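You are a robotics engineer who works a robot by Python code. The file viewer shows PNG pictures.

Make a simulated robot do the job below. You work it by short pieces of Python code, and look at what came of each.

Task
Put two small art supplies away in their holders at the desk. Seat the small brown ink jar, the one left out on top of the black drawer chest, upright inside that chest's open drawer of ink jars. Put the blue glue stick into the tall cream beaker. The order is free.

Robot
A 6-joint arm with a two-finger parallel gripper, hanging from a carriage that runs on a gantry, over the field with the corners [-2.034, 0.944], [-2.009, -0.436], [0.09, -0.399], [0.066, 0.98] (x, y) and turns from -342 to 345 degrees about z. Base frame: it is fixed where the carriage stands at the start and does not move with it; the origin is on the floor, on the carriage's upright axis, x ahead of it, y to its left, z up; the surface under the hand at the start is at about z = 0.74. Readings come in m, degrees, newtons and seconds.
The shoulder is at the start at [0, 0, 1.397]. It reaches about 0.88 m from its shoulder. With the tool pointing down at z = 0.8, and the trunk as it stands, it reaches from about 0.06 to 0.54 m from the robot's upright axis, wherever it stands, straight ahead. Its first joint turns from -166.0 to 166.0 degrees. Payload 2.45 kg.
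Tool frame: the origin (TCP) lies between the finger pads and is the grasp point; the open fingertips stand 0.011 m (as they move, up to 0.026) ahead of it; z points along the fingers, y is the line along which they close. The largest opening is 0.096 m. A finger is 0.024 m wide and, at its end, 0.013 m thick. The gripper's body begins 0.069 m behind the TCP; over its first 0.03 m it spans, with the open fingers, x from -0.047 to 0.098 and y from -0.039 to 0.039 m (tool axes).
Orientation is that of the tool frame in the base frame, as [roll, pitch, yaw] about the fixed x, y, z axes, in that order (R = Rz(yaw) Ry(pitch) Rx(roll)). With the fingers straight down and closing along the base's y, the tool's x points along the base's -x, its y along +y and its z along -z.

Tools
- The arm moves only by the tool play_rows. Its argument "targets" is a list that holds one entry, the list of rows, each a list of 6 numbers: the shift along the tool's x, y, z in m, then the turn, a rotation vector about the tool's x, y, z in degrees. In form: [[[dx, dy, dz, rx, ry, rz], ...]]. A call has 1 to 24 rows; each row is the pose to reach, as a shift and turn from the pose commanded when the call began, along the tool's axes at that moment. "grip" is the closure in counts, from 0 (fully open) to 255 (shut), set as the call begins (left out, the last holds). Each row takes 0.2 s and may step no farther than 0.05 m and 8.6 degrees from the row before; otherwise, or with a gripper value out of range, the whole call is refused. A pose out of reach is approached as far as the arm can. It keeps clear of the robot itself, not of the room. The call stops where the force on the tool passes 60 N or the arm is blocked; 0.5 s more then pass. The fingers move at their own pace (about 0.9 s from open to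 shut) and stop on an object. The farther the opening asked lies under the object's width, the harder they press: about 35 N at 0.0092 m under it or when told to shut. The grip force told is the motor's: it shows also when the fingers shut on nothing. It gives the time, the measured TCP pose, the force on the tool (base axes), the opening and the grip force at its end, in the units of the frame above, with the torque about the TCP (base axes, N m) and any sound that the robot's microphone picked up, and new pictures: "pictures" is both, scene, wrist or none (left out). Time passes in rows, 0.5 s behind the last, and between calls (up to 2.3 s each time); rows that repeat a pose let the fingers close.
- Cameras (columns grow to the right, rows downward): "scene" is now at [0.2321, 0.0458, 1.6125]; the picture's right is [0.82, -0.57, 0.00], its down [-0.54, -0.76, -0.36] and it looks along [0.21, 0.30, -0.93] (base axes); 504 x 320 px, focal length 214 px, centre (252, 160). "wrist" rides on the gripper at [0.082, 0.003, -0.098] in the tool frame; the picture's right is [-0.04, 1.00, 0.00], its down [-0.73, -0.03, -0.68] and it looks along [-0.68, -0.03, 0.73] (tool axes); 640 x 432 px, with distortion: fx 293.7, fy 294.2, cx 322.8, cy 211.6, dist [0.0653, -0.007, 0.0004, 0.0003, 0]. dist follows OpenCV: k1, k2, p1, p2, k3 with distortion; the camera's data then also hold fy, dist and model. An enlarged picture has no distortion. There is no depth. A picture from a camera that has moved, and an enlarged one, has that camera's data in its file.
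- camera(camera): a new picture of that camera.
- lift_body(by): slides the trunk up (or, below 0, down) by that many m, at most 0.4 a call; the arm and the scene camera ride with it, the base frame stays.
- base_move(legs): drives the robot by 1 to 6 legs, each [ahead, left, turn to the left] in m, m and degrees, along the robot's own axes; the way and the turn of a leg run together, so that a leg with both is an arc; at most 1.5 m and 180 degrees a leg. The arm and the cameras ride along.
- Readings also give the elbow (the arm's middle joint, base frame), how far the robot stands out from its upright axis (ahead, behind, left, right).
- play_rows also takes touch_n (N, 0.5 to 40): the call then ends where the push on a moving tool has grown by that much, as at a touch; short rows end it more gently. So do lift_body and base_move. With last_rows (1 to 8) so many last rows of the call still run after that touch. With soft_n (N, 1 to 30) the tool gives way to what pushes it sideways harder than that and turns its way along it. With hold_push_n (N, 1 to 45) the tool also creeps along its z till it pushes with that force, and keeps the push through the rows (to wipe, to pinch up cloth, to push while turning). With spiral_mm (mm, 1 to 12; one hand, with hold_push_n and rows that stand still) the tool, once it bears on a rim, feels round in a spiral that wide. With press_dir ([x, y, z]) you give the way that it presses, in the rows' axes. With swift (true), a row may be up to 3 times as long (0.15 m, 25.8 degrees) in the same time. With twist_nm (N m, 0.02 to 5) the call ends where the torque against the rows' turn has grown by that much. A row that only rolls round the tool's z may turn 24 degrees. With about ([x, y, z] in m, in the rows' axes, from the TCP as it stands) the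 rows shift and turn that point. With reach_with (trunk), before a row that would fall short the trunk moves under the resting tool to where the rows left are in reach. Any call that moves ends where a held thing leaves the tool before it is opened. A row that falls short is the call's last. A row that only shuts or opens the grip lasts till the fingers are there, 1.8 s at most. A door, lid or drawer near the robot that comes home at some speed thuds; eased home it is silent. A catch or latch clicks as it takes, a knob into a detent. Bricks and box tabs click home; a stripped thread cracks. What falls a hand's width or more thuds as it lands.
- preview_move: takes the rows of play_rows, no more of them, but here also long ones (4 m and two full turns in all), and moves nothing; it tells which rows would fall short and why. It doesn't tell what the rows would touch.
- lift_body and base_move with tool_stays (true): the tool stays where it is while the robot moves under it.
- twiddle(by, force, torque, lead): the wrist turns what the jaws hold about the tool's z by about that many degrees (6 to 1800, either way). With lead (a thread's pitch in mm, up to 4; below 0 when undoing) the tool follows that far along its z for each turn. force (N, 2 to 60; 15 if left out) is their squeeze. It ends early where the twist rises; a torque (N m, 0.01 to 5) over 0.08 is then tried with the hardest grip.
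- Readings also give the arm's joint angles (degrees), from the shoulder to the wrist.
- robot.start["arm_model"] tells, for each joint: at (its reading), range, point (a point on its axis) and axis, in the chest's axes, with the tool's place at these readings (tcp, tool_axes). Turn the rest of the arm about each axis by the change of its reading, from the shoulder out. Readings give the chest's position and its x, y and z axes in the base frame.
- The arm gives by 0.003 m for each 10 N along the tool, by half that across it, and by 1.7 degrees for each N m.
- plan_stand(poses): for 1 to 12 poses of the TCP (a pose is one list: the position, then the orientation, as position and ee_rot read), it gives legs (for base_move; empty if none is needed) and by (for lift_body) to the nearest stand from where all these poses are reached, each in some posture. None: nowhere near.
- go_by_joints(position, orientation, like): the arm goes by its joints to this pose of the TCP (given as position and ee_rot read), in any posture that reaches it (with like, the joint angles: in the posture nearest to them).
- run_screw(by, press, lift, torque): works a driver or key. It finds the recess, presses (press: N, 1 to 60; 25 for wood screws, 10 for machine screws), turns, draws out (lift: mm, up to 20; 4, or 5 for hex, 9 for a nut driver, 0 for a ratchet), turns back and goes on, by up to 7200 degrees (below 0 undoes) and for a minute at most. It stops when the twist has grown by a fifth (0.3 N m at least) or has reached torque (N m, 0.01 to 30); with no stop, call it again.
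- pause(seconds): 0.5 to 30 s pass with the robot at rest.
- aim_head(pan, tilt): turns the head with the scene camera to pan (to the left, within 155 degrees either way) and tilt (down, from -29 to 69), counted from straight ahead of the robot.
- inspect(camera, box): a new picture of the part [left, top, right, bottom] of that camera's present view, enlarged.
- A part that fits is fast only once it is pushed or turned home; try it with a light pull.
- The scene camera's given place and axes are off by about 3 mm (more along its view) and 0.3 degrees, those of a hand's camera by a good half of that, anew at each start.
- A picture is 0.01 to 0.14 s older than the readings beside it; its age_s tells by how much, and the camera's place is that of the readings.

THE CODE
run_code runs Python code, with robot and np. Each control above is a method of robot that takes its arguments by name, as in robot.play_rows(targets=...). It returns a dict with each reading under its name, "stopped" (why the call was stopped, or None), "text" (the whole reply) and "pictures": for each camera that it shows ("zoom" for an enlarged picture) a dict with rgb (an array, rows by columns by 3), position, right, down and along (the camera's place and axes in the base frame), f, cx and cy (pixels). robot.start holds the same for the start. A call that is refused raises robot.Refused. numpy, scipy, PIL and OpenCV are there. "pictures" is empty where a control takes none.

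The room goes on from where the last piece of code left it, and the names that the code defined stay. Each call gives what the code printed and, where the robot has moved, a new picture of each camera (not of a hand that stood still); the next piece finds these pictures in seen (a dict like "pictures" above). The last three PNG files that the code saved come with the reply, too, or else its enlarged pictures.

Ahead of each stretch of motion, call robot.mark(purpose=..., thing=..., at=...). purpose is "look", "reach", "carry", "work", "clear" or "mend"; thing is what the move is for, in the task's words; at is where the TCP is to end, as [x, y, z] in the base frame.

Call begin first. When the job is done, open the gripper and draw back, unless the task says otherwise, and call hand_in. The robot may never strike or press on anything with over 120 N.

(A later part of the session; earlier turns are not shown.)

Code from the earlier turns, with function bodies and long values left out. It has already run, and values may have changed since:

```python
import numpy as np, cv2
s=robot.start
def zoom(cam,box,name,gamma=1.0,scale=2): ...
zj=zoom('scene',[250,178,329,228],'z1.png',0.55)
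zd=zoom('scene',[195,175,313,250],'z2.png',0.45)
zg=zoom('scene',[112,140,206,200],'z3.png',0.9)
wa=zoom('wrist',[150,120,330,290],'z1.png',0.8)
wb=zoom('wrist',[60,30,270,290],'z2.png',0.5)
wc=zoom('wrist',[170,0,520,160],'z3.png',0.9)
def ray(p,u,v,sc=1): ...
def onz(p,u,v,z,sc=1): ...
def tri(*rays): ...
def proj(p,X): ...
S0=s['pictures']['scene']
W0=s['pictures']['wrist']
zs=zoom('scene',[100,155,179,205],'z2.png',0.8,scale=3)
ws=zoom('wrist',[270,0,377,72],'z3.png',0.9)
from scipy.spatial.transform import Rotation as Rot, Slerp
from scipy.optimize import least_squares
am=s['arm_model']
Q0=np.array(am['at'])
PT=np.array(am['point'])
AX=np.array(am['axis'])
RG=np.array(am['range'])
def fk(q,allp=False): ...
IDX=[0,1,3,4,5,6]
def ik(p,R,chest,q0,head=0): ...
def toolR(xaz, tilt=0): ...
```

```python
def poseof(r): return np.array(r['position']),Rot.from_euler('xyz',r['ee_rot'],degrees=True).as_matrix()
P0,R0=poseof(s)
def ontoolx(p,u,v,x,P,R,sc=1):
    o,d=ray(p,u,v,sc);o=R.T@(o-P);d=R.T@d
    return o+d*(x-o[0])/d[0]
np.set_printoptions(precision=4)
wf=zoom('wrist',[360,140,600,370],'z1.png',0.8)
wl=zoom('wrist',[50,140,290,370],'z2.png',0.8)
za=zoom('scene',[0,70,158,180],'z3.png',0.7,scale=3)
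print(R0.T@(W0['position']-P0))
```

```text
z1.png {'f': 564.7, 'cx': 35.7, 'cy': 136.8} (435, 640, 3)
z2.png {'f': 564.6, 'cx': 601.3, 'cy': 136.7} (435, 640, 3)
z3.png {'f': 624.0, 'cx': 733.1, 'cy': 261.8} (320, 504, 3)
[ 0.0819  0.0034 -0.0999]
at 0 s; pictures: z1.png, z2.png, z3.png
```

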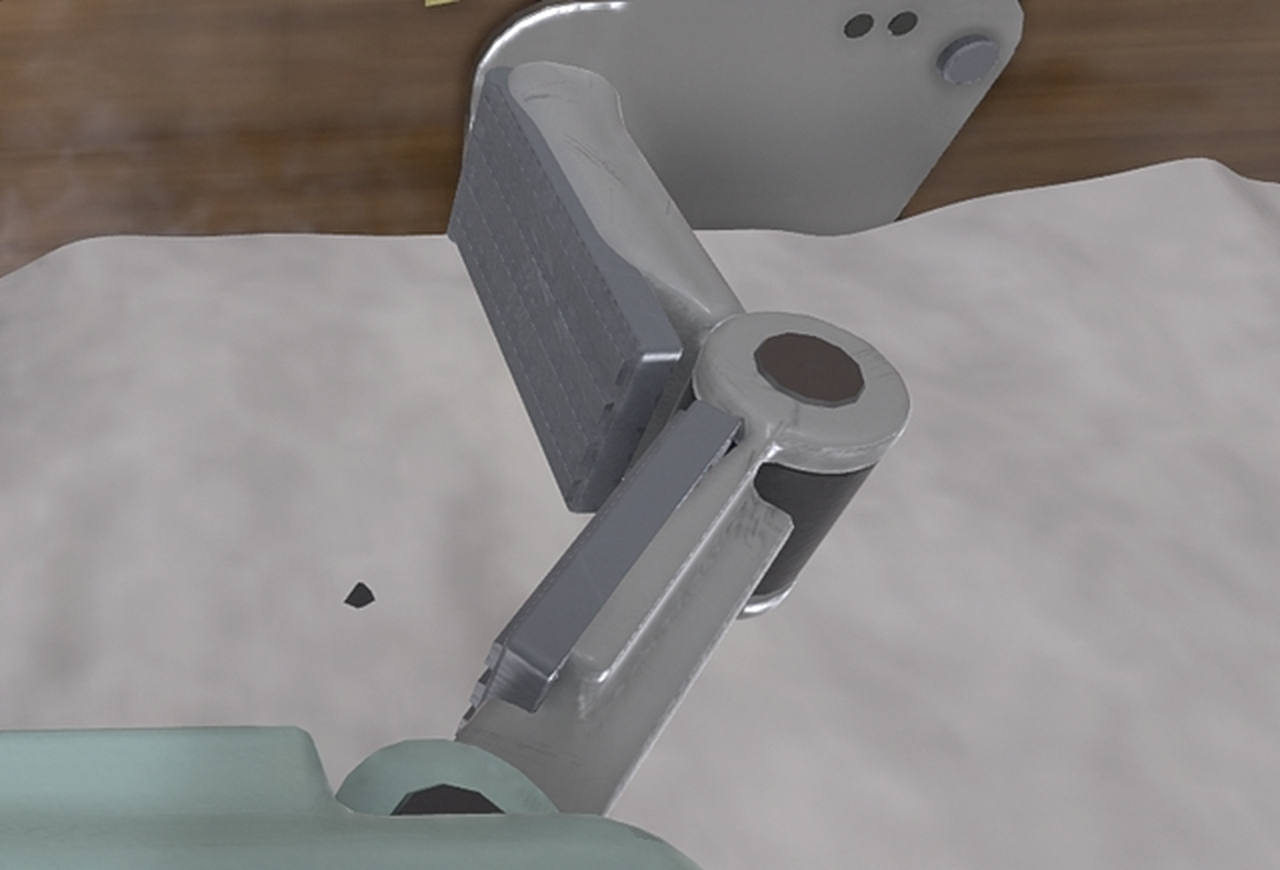

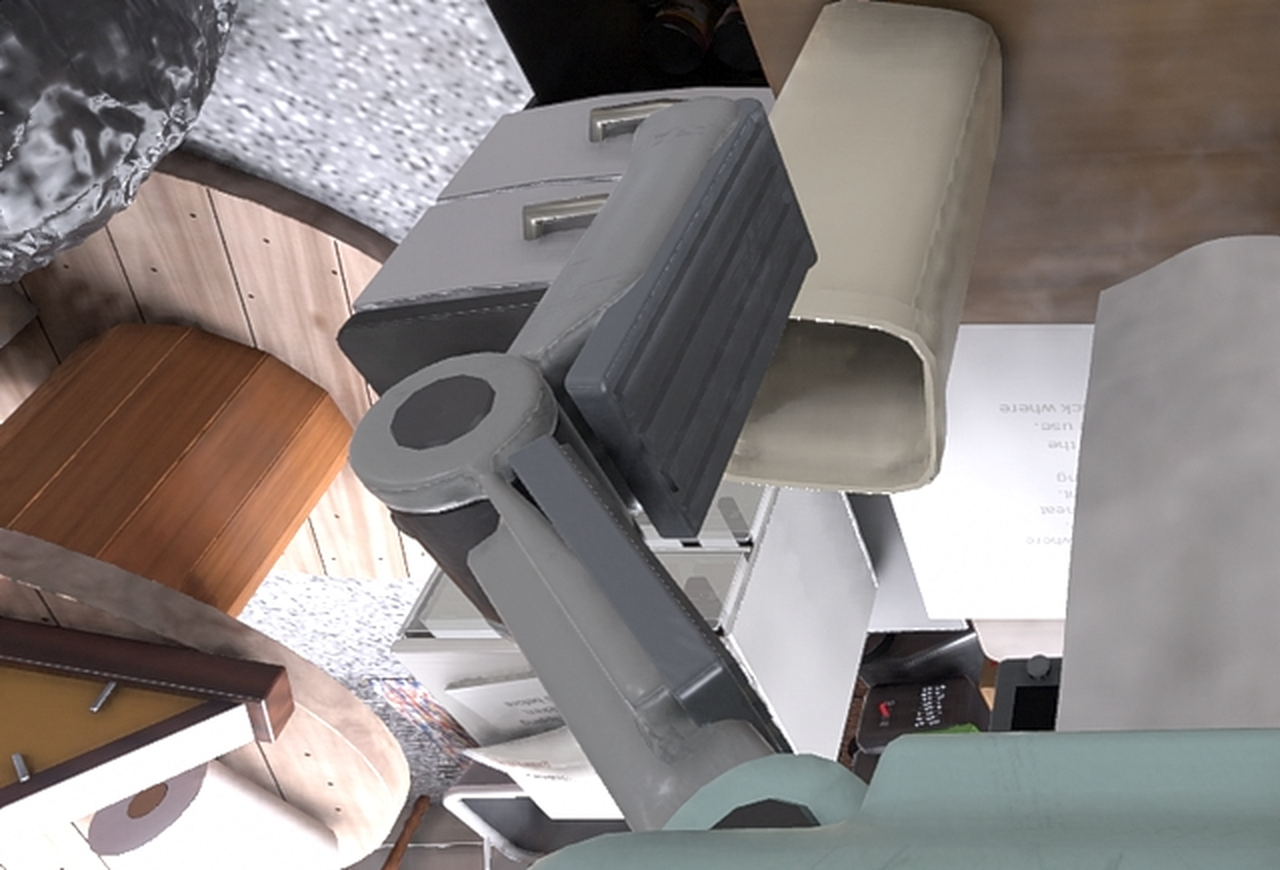

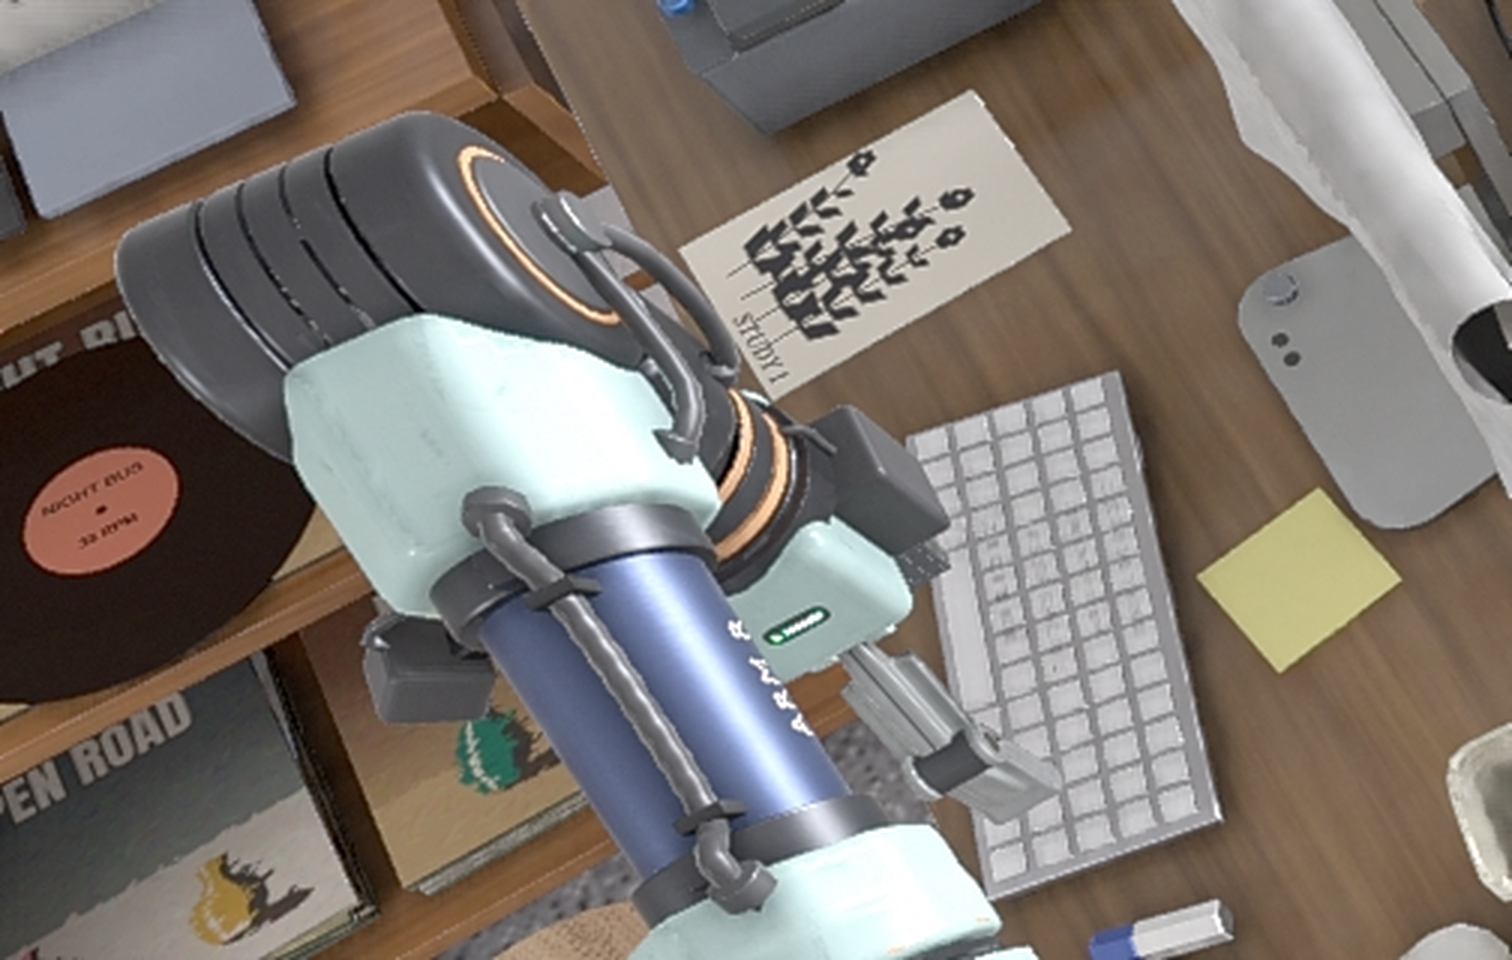

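```python
for n,p,uv,x in [('R tip in',wf,(487,70),.012),('R tip out',wf,(615,90),.012),('R pad back',wf,(640,358),.012),('R tip far',wf,(449,236),-.012),('R padback far',wf,(569,510),-.012),('R outer at knuckle',wf,(745,310),.012),('R knuckle c',wf,(809,369),.015),('R knuckle out',wf,(911,398),.015),
                 ('L tip in',wl,(762,102),.012),('L pad back',wl,(604,390),.012),('L tip far',wl,(817,260),-.012),('L padback far',wl,(696,537),-.012),('L knuckle c',wl,(442,411),.015)]:
    print(n,ontoolx(p,*uv,x,P0,R0,2))
print('wrist face centre',onz(za,540,232,1.222,3),'other side',onz(za,120,260,1.26,3), onz(za,420,113,1.26,3))
print('finger tip in scene',onz(zs,420,98,0.9895,3),onz(zs,280,182,0.9895,3),'expected',P0+R0@[-.012,-.061,.011],P0+R0@[.012,-.061,.011])
print('white box top corner',tri(ray(zj,420,180,2),ray(wl,394,650,2)))
for z in (0.45,0.55,0.65): print('stool',onz(S0,123/3,615/3,z),onz(S0,215/3,522/3,z),onz(S0,190/3,678/3,z))
np.set_printoptions(precision=3)
for ch in ([-0.2,0.3,1.397],[-0.25,0.35,1.397],[-0.3,0.35,1.397],[-0.35,0.35,1.397],[-0.35,0.45,1.397],[-0.35,0.55,1.397],[-0.3,0.3,1.397],[-0.3,0.2,1.35]):
    print(ch)
    for n,p,R in [('grasp camdown',[-0.06,0.55,0.766],toolR(163,-65)),('grasp camup',[-0.06,0.55,0.766],toolR(-17,65)),('beaker',[0.173,0.418,0.91],toolR(-12,0)),('beaker hi',[0.173,0.418,0.985],toolR(-12,0))]:
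        q,e,m=ik(p,R,ch,[-60,20,0,70,0,-100,0 if 'down' not in n else 100]);print('  ',n,q.round(0),round(e,3),round(m),'elbow',fk(q,True)[2][3]+ch)
```

```text
R tip in [0.012  0.0462 0.0066]
R tip out [0.012  0.0584 0.0018]
R pad back [ 0.012   0.047  -0.0367]
R tip far [-0.012   0.0463  0.0063]
R padback far [-0.012   0.048  -0.0346]
R outer at knuckle [ 0.012   0.0577 -0.0315]
R knuckle c [ 0.015   0.0574 -0.041 ]
R knuckle out [ 0.015   0.0634 -0.0442]
L tip in [ 0.012  -0.0492  0.0063]
L pad back [ 0.012  -0.0503 -0.0365]
L tip far [-0.012  -0.0496  0.0064]
L padback far [-0.012  -0.0514 -0.0349]
L knuckle c [ 0.015  -0.0605 -0.041 ]
wrist face centre [0.0623 0.5341 1.222 ] other side [-0.0016  0.5336  1.26  ] [0.0663 0.5367 1.26  ]
finger tip in scene [0.0396 0.4768 0.9895] [0.0153 0.476  0.9895] expected [0.0374 0.4661 0.9895] [0.0134 0.4661 0.9895]
white box top corner (array([0.4271, 0.1242, 0.8269]), np.float64(0.0015))
stool [-0.5857  0.8552  0.45  ] [-0.394   0.9337  0.45  ] [-0.5214  0.6778  0.45  ]
stool [-0.5154  0.7855  0.55  ] [-0.3402  0.8573  0.55  ] [-0.4566  0.6234  0.55  ]
stool [-0.445   0.7159  0.65  ] [-0.2863  0.7809  0.65  ] [-0.3918  0.5691  0.65  ]
[-0.2, 0.3, 1.397]
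   grasp camdown [-100.    6.    0.   53.  -55.  -97.  130.] 0.0 18 elbow [-0.212  0.371  1.049]
   grasp camup [-100.    6.    0.   53.  -55.  -97.  -50.] 0.0 18 elbow [-0.212  0.371  1.049]
   beaker [ -18.   10.    0.  102.    0. -112. -150.] 0.0 3 elbow [-0.109  0.329  1.054]
   beaker hi [ -18.   14.    0.  111.   -0. -125. -150.] 0.0 -10 elbow [-0.084  0.337  1.062]
[-0.25, 0.35, 1.397]
   grasp camdown [-90.  -4.   0.  64. -60. -92. 124.] 0.0 23 elbow [-0.25   0.362  1.041]
   grasp camup [-90.  -4.   0.  64. -60. -92. -56.] 0.0 23 elbow [-0.25   0.362  1.041]
   beaker [  -9.   15.    0.   94.    0. -109. -159.] 0.0 6 elbow [-0.122  0.371  1.066]
   beaker hi [  -9.   19.    0.  103.   -0. -122. -159.] 0.0 -7 elbow [-0.1    0.374  1.075]
[-0.3, 0.35, 1.397]
   grasp camdown [-80.  -3.   0.  64. -65. -83. 120.] 0.0 32 elbow [-0.297  0.367  1.042]
   grasp camup [-80.  -3.   0.  64. -65. -83. -60.] 0.0 32 elbow [-0.297  0.367  1.042]
   beaker [  -8.   24.    0.   82.    0. -105. -160.] 0.0 10 elbow [-0.127  0.375  1.087]
   beaker hi [  -8.   27.    0.   91.   -0. -118. -160.] 0.0 -3 elbow [-0.11   0.377  1.097]
[-0.35, 0.35, 1.397]
   grasp camdown [-69.  -1.   0.  61. -70. -75. 116.] 0.0 40 elbow [-0.339  0.379  1.043]
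   grasp camup [-69.  -1.   0.  61. -70. -75. -64.] 0.0 40 elbow [-0.339  0.379  1.043]
   beaker [  -7.   33.    0.   67.    0.  -99. -161.] 0.0 11 elbow [-0.13   0.379  1.119]
   beaker hi [  -7.   35.    0.   77.   -0. -112. -161.] 0.0 3 elbow [-0.12   0.38   1.127]
[-0.35, 0.45, 1.397]
   grasp camdown [-58. -15.   0.  74. -74. -66. 114.] 0.0 49 elbow [-0.38   0.402  1.046]
   grasp camup [-58. -15.   0.  74. -74. -66. -66.] 0.0 49 elbow [-0.38   0.402  1.046]
   beaker [   4.   32.    0.   68.   -0. -100. -172.] 0.0 0 elbow [-0.132  0.437  1.116]
   beaker hi [   4.   34.    0.   78.    0. -112. -172.] 0.0 0 elbow [-0.121  0.436  1.125]
[-0.35, 0.55, 1.397]
   grasp camdown [-31. -25.   0.  81. -89. -42. 114.] 0.0 41 elbow [-0.45   0.49   1.061]
   grasp camup [-31. -25.   0.  81. -89. -42. -66.] 0.0 41 elbow [-0.45   0.49   1.061]
   beaker [  14.   35.    0.   62.    0.  -97. -182.] 0.0 -10 elbow [-0.124  0.493  1.128]
   beaker hi [  14.   37.    0.   73.   -0. -110. -182.] 0.0 -10 elbow [-0.116  0.491  1.136]
[-0.3, 0.3, 1.397]
   grasp camdown [-81.   6.   0.  53. -64. -84. 122.] 0.0 31 elbow [-0.289  0.371  1.048]
   grasp camup [-81.   6.   0.  53. -64. -84. -58.] 0.0 31 elbow [-0.289  0.371  1.048]
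   beaker [ -14.   25.    0.   79.   -0. -104. -154.] 0.0 11 elbow [-0.122  0.345  1.092]
   beaker hi [ -14.   28.    0.   88.   -0. -117. -154.] 0.0 -2 elbow [-0.106  0.348  1.102]
[-0.3, 0.2, 1.35]
   grasp camdown [-83.  20.   0.  42. -63. -87. 119.] 0.0 28 elbow [-0.282  0.357  1.031]
   grasp camup [-83.  20.   0.  42. -63. -87. -61.] 0.0 28 elbow [-0.282  0.357  1.031]
   beaker [ -25.   32.    0.   76.    0. -108. -143.] 0.0 7 elbow [-0.099  0.292  1.071]
   beaker hi [ -25.   36.    0.   84.    0. -120. -143.] 0.0 -5 elbow [-0.083  0.3    1.087]
at 0 s; pictures: none, as the robot has not moved
```

```python
def leg_to(r,x,y,h):
    x0,y0,h0=r['robot x, y, heading'];th=np.radians(h-h0)
    d=Rot.from_euler('z',-np.radians(h0)-th/2).as_matrix()[:2,:2]@np.array([x-x0,y-y0])
    d=d/np.sinc(th/2/np.pi)
    return [float(d[0]),float(d[1]),float(h-h0)]
L=leg_to(s,-0.335,0.285,-20);print(L)
robot.mark(purpose='reach',thing='blue glue stick',at=[-0.06,0.545,0.767])
r=robot.base_move(legs=[L]);print(r['text'])
```

```text
[-0.3790578893999919, 0.22596314639628, -19.8]
clock: 2.8
position: [-0.1321, 0.775, 0.9997]
ee_rot: [-180.0, 0.0, 159.9]
wrist_force: [0.2, -0.7, -0.2]
torque: [0.02, 0.03, -0.01]
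width: 0.0959
gripper_force: 0.0
joint angles: [-87.3, 35.7, 0.0, 78.3, 0.0, -114.1, 87.3]
elbow: [-0.2433, 0.5083, 1.13]
trunk travel left (down, up): [-0.591, 0.011]
robot x, y, heading: [-0.3401, 0.2896, -20.1]
stands out: [0.331, 0.094, 0.598, 0.094]
chest position: [-0.3371, 0.2888, 1.3961]
chest axes: [[0.9393, -0.3431, 0.0], [0.3431, 0.9393, 0.0], [0.0, 0.0001, 1.0]]
head pan, tilt: [54.9, 68.8]
at 3 s; pictures: scene, wrist
```

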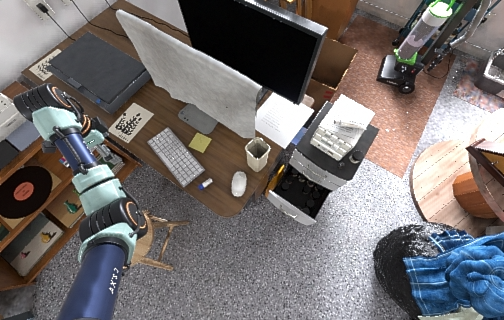

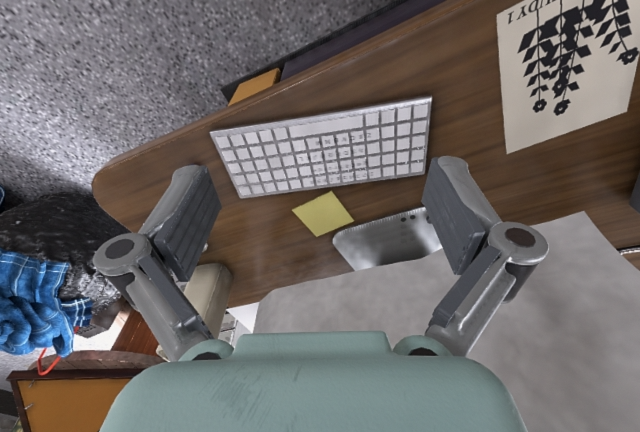

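```python
r1=r;S1=seen['scene'];W1=seen['wrist']
zs1=zoom('scene',[170,150,249,200],'z1.png',0.8,scale=3)
zb1=zoom('scene',[215,125,294,175],'z2.png',0.8,scale=3)
zc1=zoom('scene',[250,140,384,225],'z3.png',0.55,scale=3)
```

```text
z1.png {'f': 1368.4, 'cx': 523.1, 'cy': 64.3} (320, 504, 3)
z2.png {'f': 1368.4, 'cx': 236.1, 'cy': 223.8} (320, 504, 3)
z3.png {'f': 806.7, 'cx': 7.5, 'cy': 75.4} (320, 504, 3)
at 3 s; pictures: z1.png, z2.png, z3.png
```

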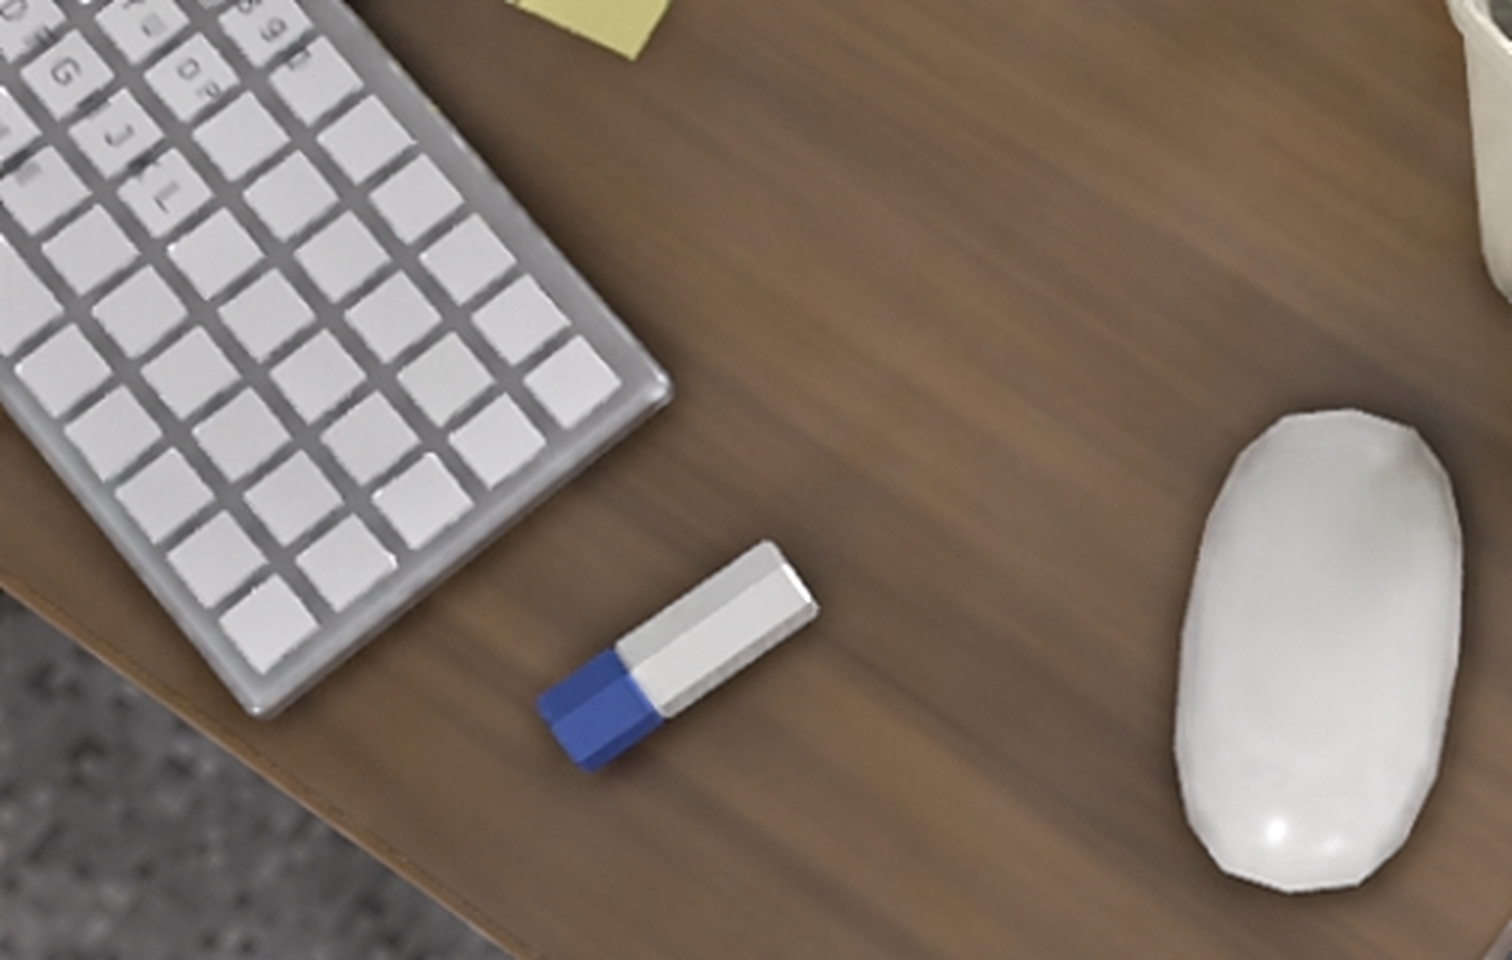

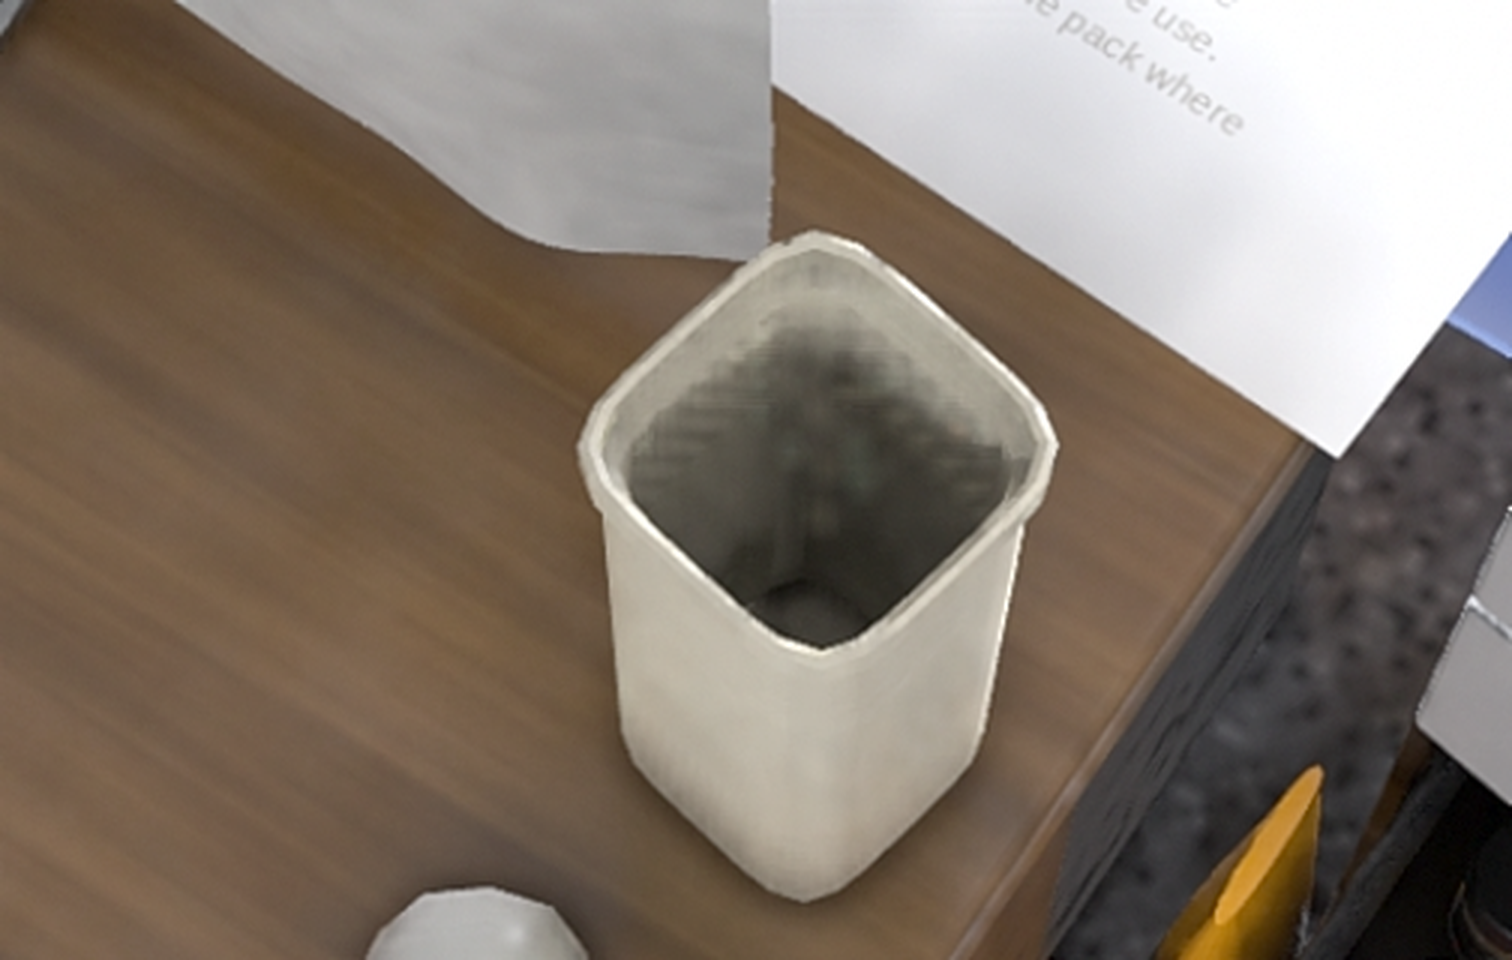

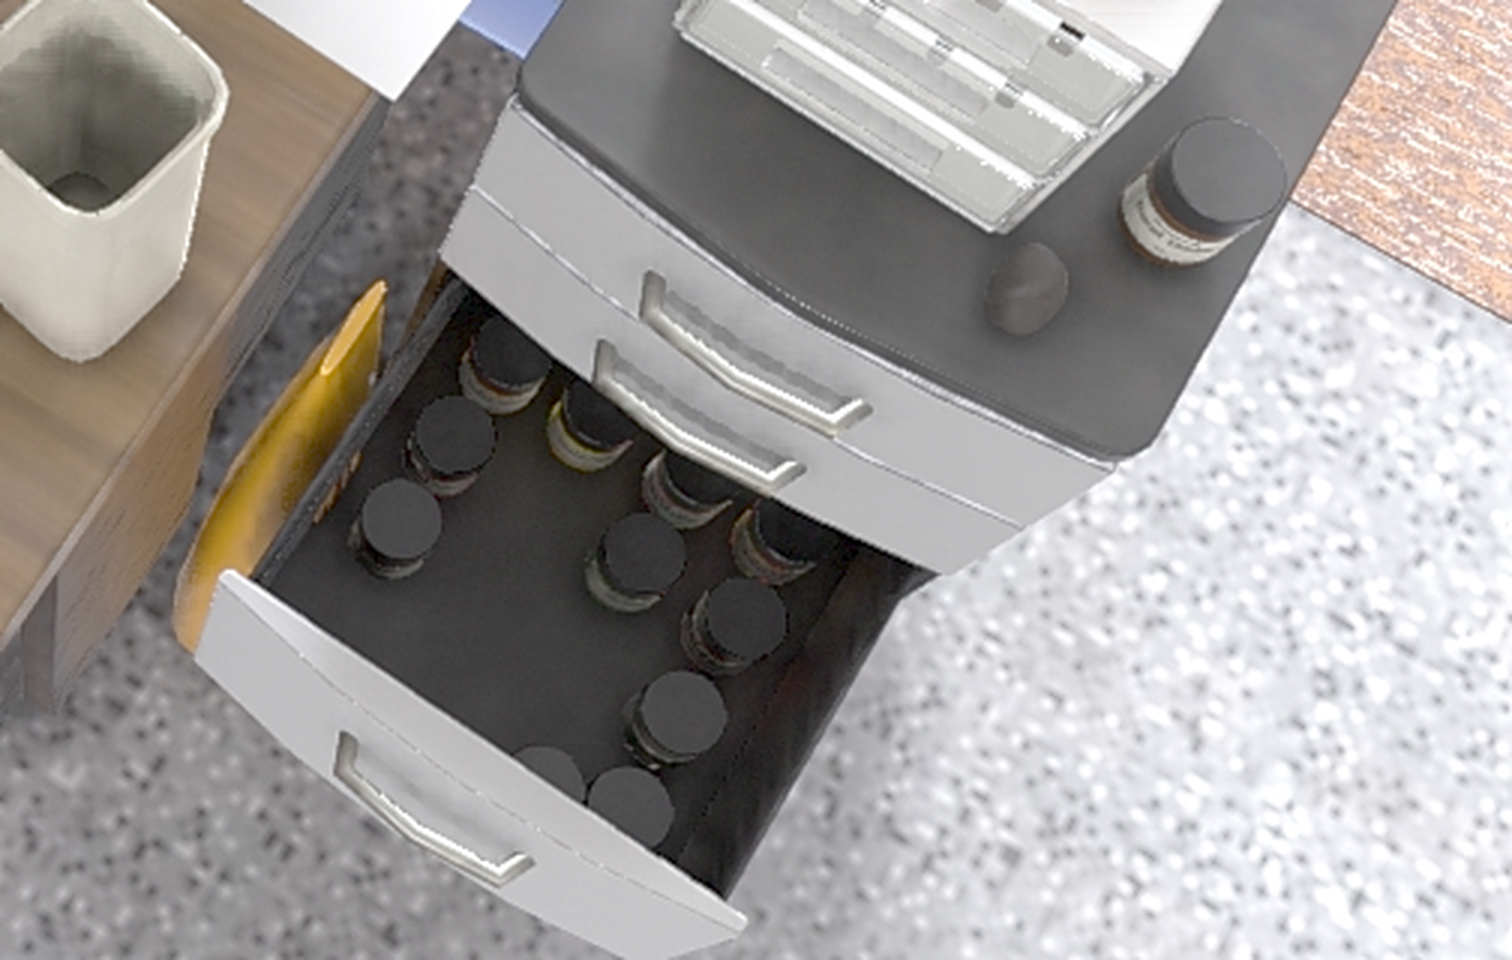

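```python
np.set_printoptions(precision=4)
print('note',tri(ray(zg,372,74,2),ray(zs1,634,60,3)))
print('ridge white',tri(ray(zs,746,378,3),ray(zs1,782,562,3)))
print('ridge blue',tri(ray(zs,476,455,3),ray(zs1,551,722,3)))
print('ridge joint',tri(ray(zs,568,430,3),ray(zs1,631,672,3)))
print('beaker far corner',tri(ray(zg,770,110,2),ray(zb1,820,232,3)))
print('beaker near corner inner',tri(ray(zg,650,336,2),ray(zb1,820,650,3)))
print('jar top',tri(ray(zj,593,306,2),ray(zc1,1228,171,3)))
print('chest corner',tri(ray(zj,397,591,2),ray(zc1,1128,456,3)))
print('box corner',tri(ray(zj,346,274,2),ray(zc1,990,232,3)))
for a,b in [((507,474),(683,713)),((585,421),(745,618)),((365,251),(402,519)),((433,204),(455,436)),((531,346),(643,553)),((434,530),(631,808))]:
    print('drawer jar',tri(ray(zd,*a,2),ray(zc1,*b,3)))
print('drawer corner',tri(ray(zd,160,246,2),ray(zc1,226,571,3)))
print('handle mid',tri(ray(zd,497,245,2),ray(zc1,738,378,3)))
inner=np.array([onz(zb1,*uv,0.905,3) for uv in [(820,248),(858,258),(940,325),(1022,405),(1041,447),(1025,485),(945,560),(865,635),(822,650),(775,636),(700,565),(622,487),(600,447),(612,410),(700,325),(782,260)]])
print(inner.mean(0),cv2.minAreaRect((inner[:,:2]*1000).astype(np.float32)))
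print('desk edge',onz(zs1,0,585,0.74,3),onz(zs1,515,958,0.74,3))
print('stool',tri(ray(S0,190/3,600/3),ray(S1,125,228)))
wn1=zoom('wrist',[200,90,440,250],'z1.png',0.8)
```

```text
note (array([0.0781, 0.64  , 0.746 ]), np.float64(0.0012))
ridge white (array([0.0017, 0.5305, 0.764 ]), np.float64(0.0005))
ridge blue (array([-0.0535,  0.549 ,  0.7621]), np.float64(0.0004))
ridge joint (array([-0.0352,  0.5425,  0.7621]), np.float64(0.0008))
beaker far corner (array([0.2109, 0.444 , 0.9019]), np.float64(0.0002))
beaker near corner inner (array([0.1397, 0.3956, 0.9003]), np.float64(0.0006))
jar top (array([0.4736, 0.0701, 0.7246]), np.float64(0.001))
chest corner (array([0.3777, 0.0361, 0.6565]), np.float64(0.0007))
box corner (array([0.4253, 0.129 , 0.6725]), np.float64(0.0008))
drawer jar (array([0.2819, 0.0932, 0.3223]), np.float64(0.0011))
drawer jar (array([0.3448, 0.0908, 0.3242]), np.float64(0.0009))
drawer jar (array([0.2862, 0.271 , 0.3242]), np.float64(0.0013))
drawer jar (array([0.3441, 0.2715, 0.3209]), np.float64(0.0011))
drawer jar (array([0.3441, 0.1527, 0.3242]), np.float64(0.0))
drawer jar (array([0.2218, 0.0919, 0.3271]), np.float64(0.0012))
drawer corner (array([0.1768, 0.3259, 0.4502]), np.float64(0.0011))
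handle mid (array([0.3338, 0.1809, 0.6173]), np.float64(0.0015))
[0.1723 0.4176 0.905 ] ((172.63563537597656, 417.8795471191406), (67.087646484375, 67.54686737060547), 79.1424560546875)
desk edge [-0.098   0.6757  0.74  ] [-0.0962  0.5296  0.74  ]
stool (array([-0.3849,  0.7386,  0.5969]), np.float64(0.021))
z1.png {'f': 792.3, 'cx': 327.3, 'cy': 328.0} (435, 640, 3)
at 3 s; pictures: z1.png
```

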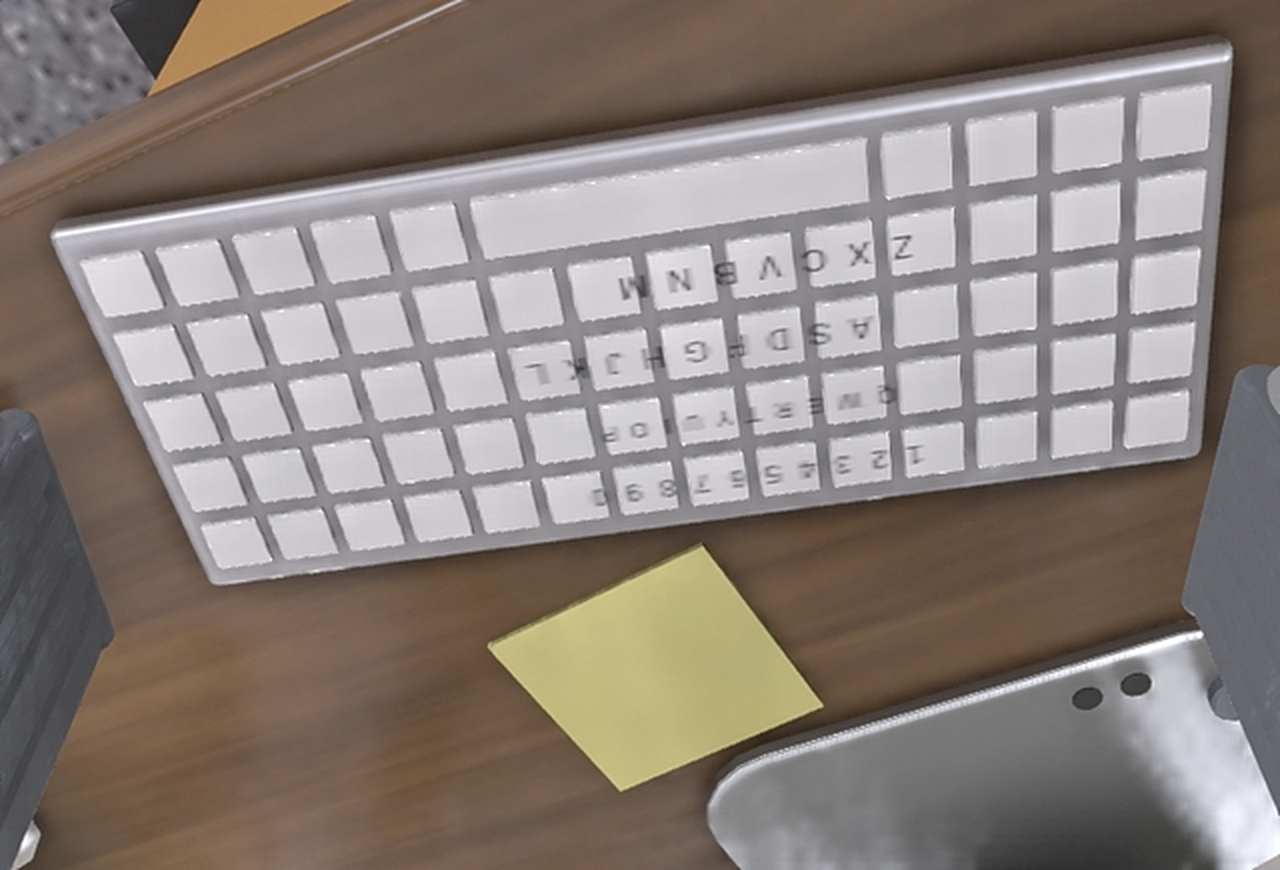

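```python
print('note wrist-wrist',tri(ray(wc,908,328,2),ray(wn1,489,646,2)),tri(ray(wc,907,539,2),ray(wn1,621,791,2)),tri(ray(wc,1161,279,2),ray(wn1,703,546,2)))
def rows_of(poses,Pc,Rc):
    return [[*map(float,Rc.T@(p-Pc)),*map(float,Rot.from_matrix(Rc.T@R).as_rotvec(degrees=True))] for p,R in poses]
def ease(n,a=0.25):
    t=np.linspace(0,1,2001);v=np.clip(np.minimum(t,1-t)/a,0,1);c=np.cumsum(v);c/=c[-1]
    return np.interp(np.arange(1,n+1)/n,t,c)
def bez(pts,u):
    pts=[np.array(p,float) for p in pts]
    while len(pts)>1: pts=[a+(b-a)*u for a,b in zip(pts,pts[1:])]
    return pts[0]
def path(pts,Ra,Rb,n,r0=0,r1=1):
    sl=Slerp([0,1],Rot.from_matrix([Ra,Rb]))
    return [(bez(pts,u),sl(float(np.clip((u-r0)/(r1-r0),0,1))).as_matrix()) for u in ease(n)]
def check(poses,r,show=3,chest=None,head=None):
    q=np.array(r['joint angles']);ch=np.array(r['chest position'] if chest is None else chest);h=r['robot x, y, heading'][2] if head is None else head
    Rc=Rot.from_euler('z',h,degrees=True).as_matrix()
    for i,(p,R) in enumerate(poses):
        q,e,m=ik(p,R,ch,q,h)
        if i%show==0 or i==len(poses)-1 or m<1 or e>1e-3:
            pts=fk(q,True)[2]@Rc.T+ch
            print(i,p.round(3),q.round(0),'err',round(e,3),'margin',round(m,1),'elb',pts[3].round(2),'wr',pts[5].round(2))
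    return q
AZ=-18.3;U=np.array([np.cos(np.radians(AZ)),np.sin(np.radians(AZ)),0])
BLUE=np.array([-0.056,0.5445,0.752])
Rg=toolR(AZ+180,-68)
Pg=BLUE-0.007*U;Pg[2]=0.766
Ppre=Pg-0.02*U+[0,0,0.035]
Pc,Rc=poseof(r)
ps=path([Pc,[-0.13,0.64,0.90],Ppre+[-0.015,0.005,0.04],Ppre],Rc,Rg,16)
check(ps+[(Pg,Rg)],r)
rows=rows_of(ps,Pc,Rc)
print(robot.preview_move(targets=[rows_of(ps+[(Pg,Rg)],Pc,Rc)])['text'])
```

```text
note wrist-wrist (array([0.0759, 0.6355, 0.7395]), np.float64(0.0002)) (array([0.151 , 0.6476, 0.7406]), np.float64(0.0004)) (array([0.0636, 0.7108, 0.7405]), np.float64(0.0004))
0 [-0.132  0.771  0.997] [ -87.   35.    0.   80.   -1. -114.   87.] err 0.0 margin 0.7 elb [-0.25  0.5   1.13] wr [-0.13  0.77  1.22]
1 [-0.132  0.758  0.987] [ -88.   32.    0.   82.   -3. -114.   86.] err 0.0 margin 0.8 elb [-0.25  0.49  1.12] wr [-0.14  0.76  1.21]
3 [-0.129  0.712  0.953] [ -89.   23.    0.   89.  -12. -112.   84.] err 0.0 margin 2.9 elb [-0.27  0.45  1.09] wr [-0.17  0.73  1.17]
6 [-0.117  0.635  0.895] [ -93.   10.    0.   94.  -29. -103.   85.] err 0.0 margin 12.4 elb [-0.31  0.38  1.05] wr [-0.22  0.67  1.09]
9 [-0.101  0.583  0.848] [-96.   2.   0.  87. -45. -93.  94.] err 0.0 margin 22.3 elb [-0.32  0.34  1.04] wr [-0.25  0.63  1.  ]
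12 [-0.086  0.556  0.813] [-99.   3.   0.  69. -61. -88. 109.] err 0.0 margin 27.3 elb [-0.33  0.34  1.04] wr [-0.27  0.62  0.92]
15 [-0.082  0.553  0.801] [-100.    6.    0.   58.  -67.  -87.  117.] err 0.0 margin 27.7 elb [-0.32  0.36  1.05] wr [-0.28  0.62  0.88]
16 [-0.063  0.547  0.766] [-96.  12.   0.  42. -69. -81. 125.] err 0.0 margin 34.3 elb [-0.31  0.39  1.06] wr [-0.26  0.61  0.85]
every row is in reach
at 3 s; pictures: scene, wrist
```

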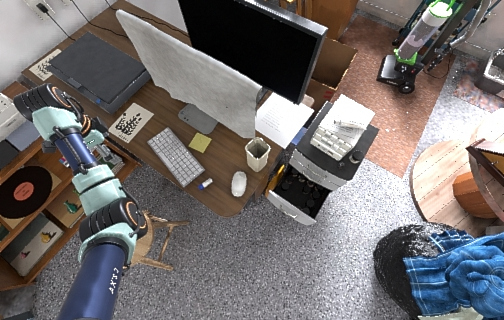

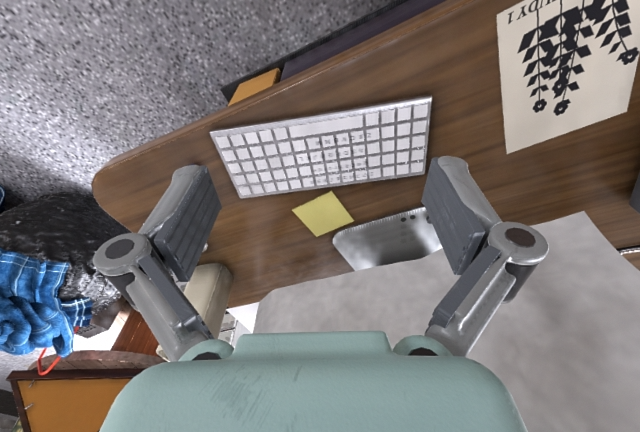

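```python
def play(poses,**k):
    global Pc,Rc,r
    r=robot.play_rows(targets=[rows_of(poses,Pc,Rc)],**k)
    if r['stopped']: Pc,Rc=poseof(r)
    else: Pc,Rc=np.array(poses[-1][0],float),poses[-1][1]
    print(r['text']);print('cmd',Pc,'rot err',Rot.from_matrix(poseof(r)[1]@Rc.T).as_rotvec(degrees=True))
    return r
robot.mark(purpose='reach',thing='blue glue stick',at=Pg.tolist())
play(ps,grip=135)
w2=zoom('wrist',[170,0,490,230],'z1.png',0.8)
zs2=zoom('scene',[160,165,239,215],'z2.png',0.8,scale=3)
```

```text
clock: 6.3
position: [-0.0817, 0.5527, 0.8012]
ee_rot: [-179.9, 68.2, 161.8]
wrist_force: [0.6, 0.7, 0.4]
torque: [0.01, -0.02, 0.0]
width: 0.0446
gripper_force: 0.0
joint angles: [-99.7, 6.8, 0.0, 57.1, -67.0, -87.3, 117.0]
elbow: [-0.3218, 0.3696, 1.0512]
joints allow a turn about the tool's z of: [50.0, -290.0]
trunk travel left (down, up): [-0.591, 0.011]
robot x, y, heading: [-0.3404, 0.2898, -20.1]
stands out: [0.331, 0.111, 0.384, 0.094]
chest position: [-0.3374, 0.2891, 1.3961]
chest axes: [[0.9393, -0.3432, 0.0], [0.3432, 0.9393, 0.0], [0.0, 0.0, 1.0]]
head pan, tilt: [54.9, 68.8]
cmd [-0.0816  0.553   0.801 ] rot err [-0.0981 -0.1783  0.0072]
z1.png {'f': 571.7, 'cx': 306.8, 'cy': 399.3} (435, 640, 3)
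z2.png {'f': 1368.4, 'cx': 586.9, 'cy': -31.4} (320, 504, 3)
at 6 s; pictures: scene, wrist, z1.png, z2.png
```

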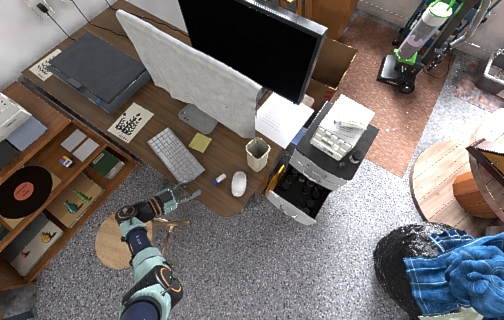

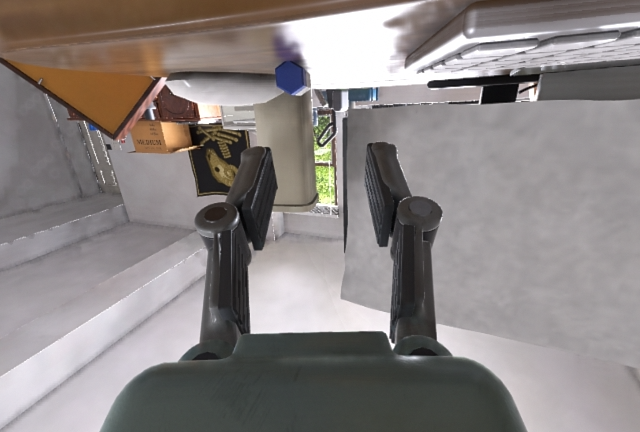

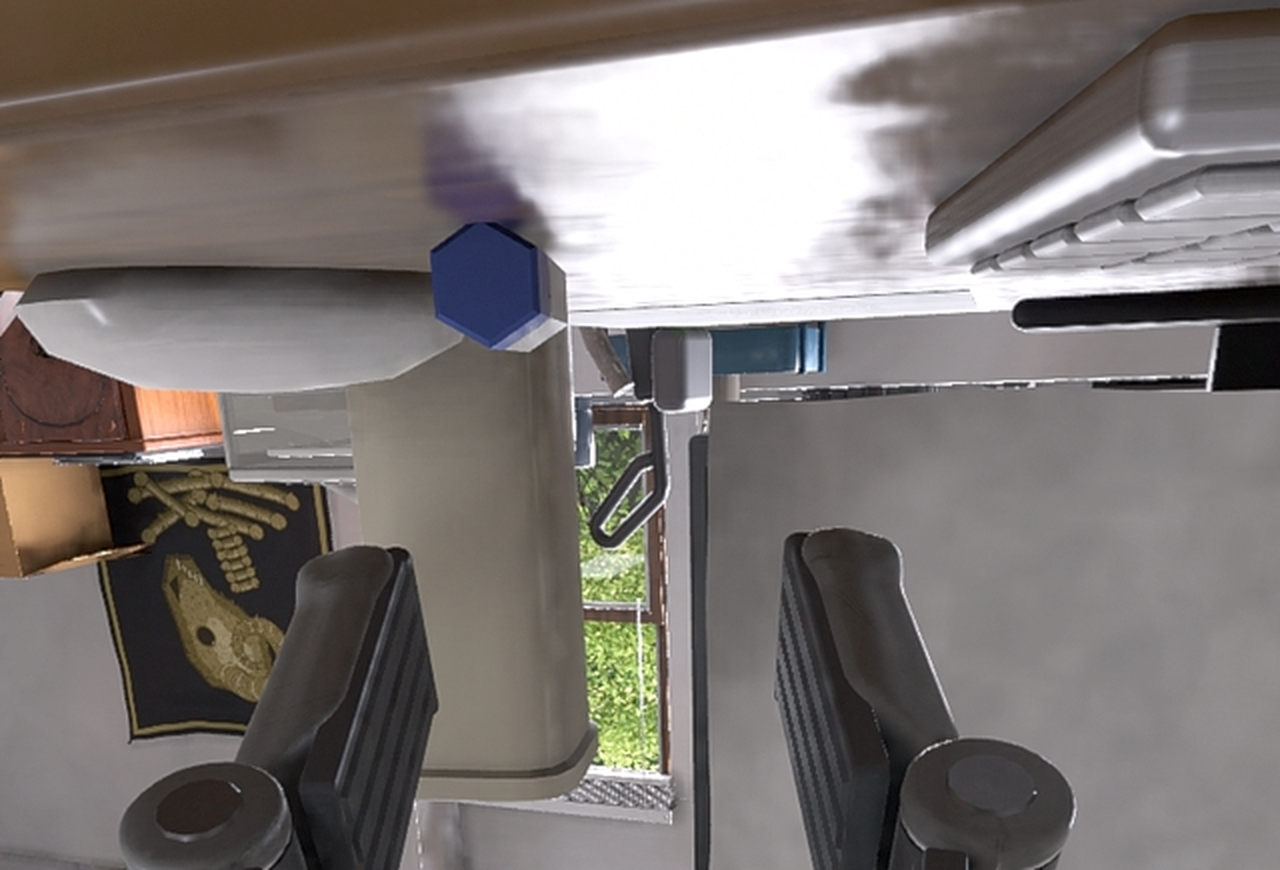

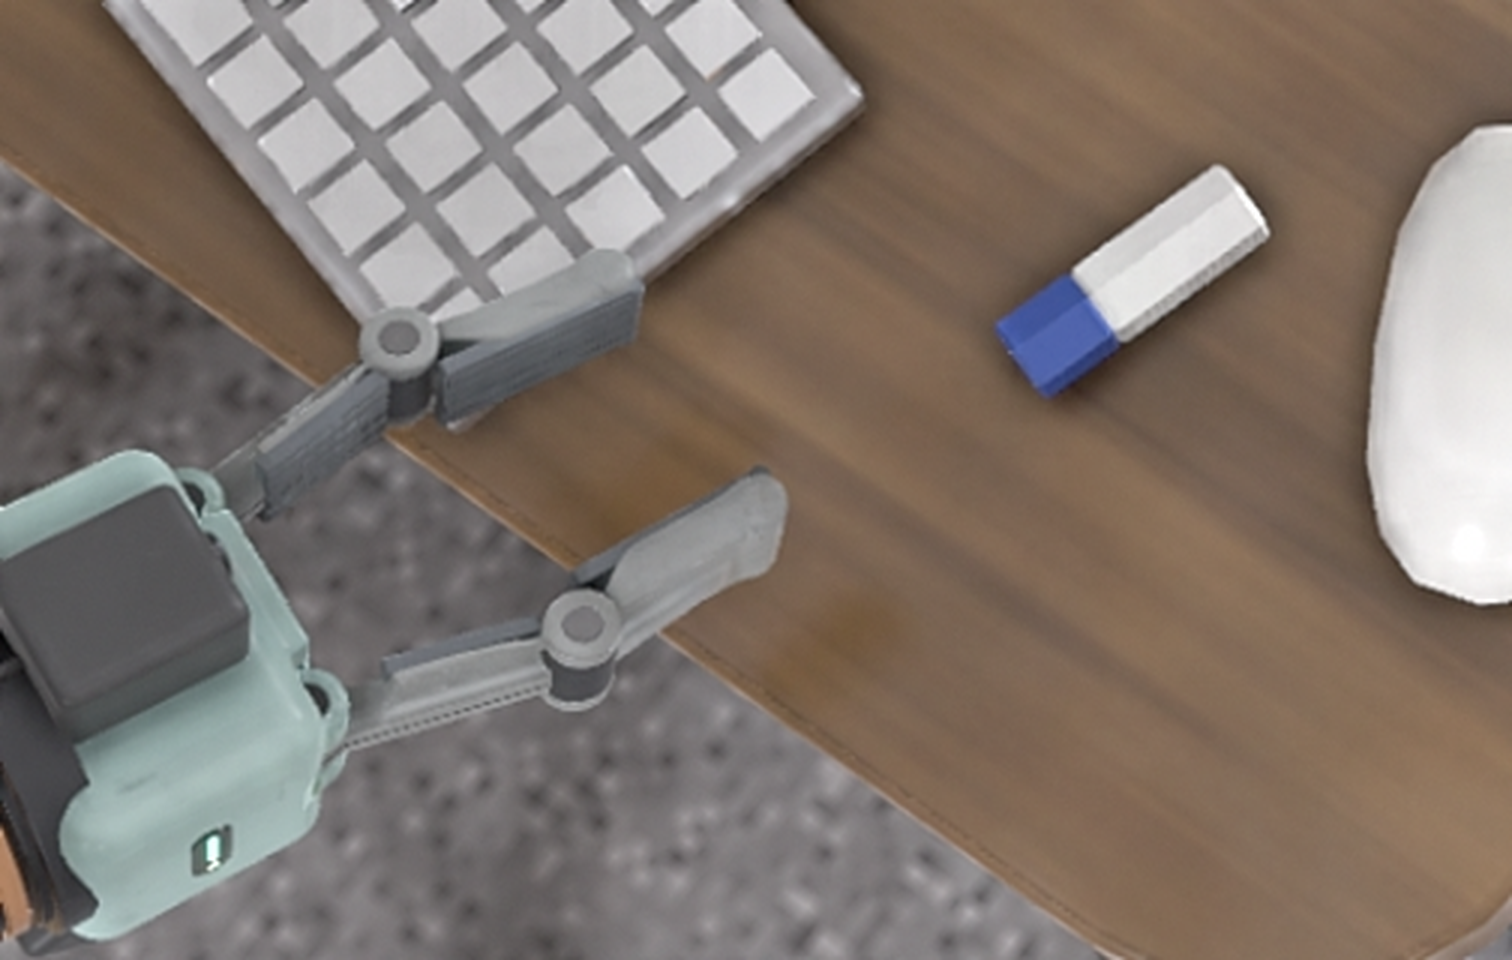

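```python
print('ridge blue',tri(ray(zs2,1010,345,3),ray(w2,492,348,2)),onz(zs2,1010,345,0.762,3))
print('ridge white',tri(ray(zs2,1233,188,3),ray(w2,527,351,2)),onz(zs2,1233,188,0.762,3))
w2b=zoom('wrist',[240,42,347,114],'z1.png',0.7)
zs2b=zoom('scene',[190,150,269,200],'z2.png',0.8,scale=3)
print(w2b['position'])
```

```text
ridge blue (array([-0.0076,  0.5119,  0.7612]), np.float64(0.0033)) [-0.0063  0.5148  0.762 ]
ridge white (array([0.0475, 0.4944, 0.7612]), np.float64(0.0031)) [0.0487 0.4971 0.762 ]
z1.png {'f': 1775.0, 'cx': 494.6, 'cy': 1010.4} (435, 640, 3)
z2.png {'f': 1368.4, 'cx': 395.5, 'cy': 64.3} (320, 504, 3)
[-0.1961  0.5955  0.7631]
at 6 s; pictures: z1.png, z2.png
```

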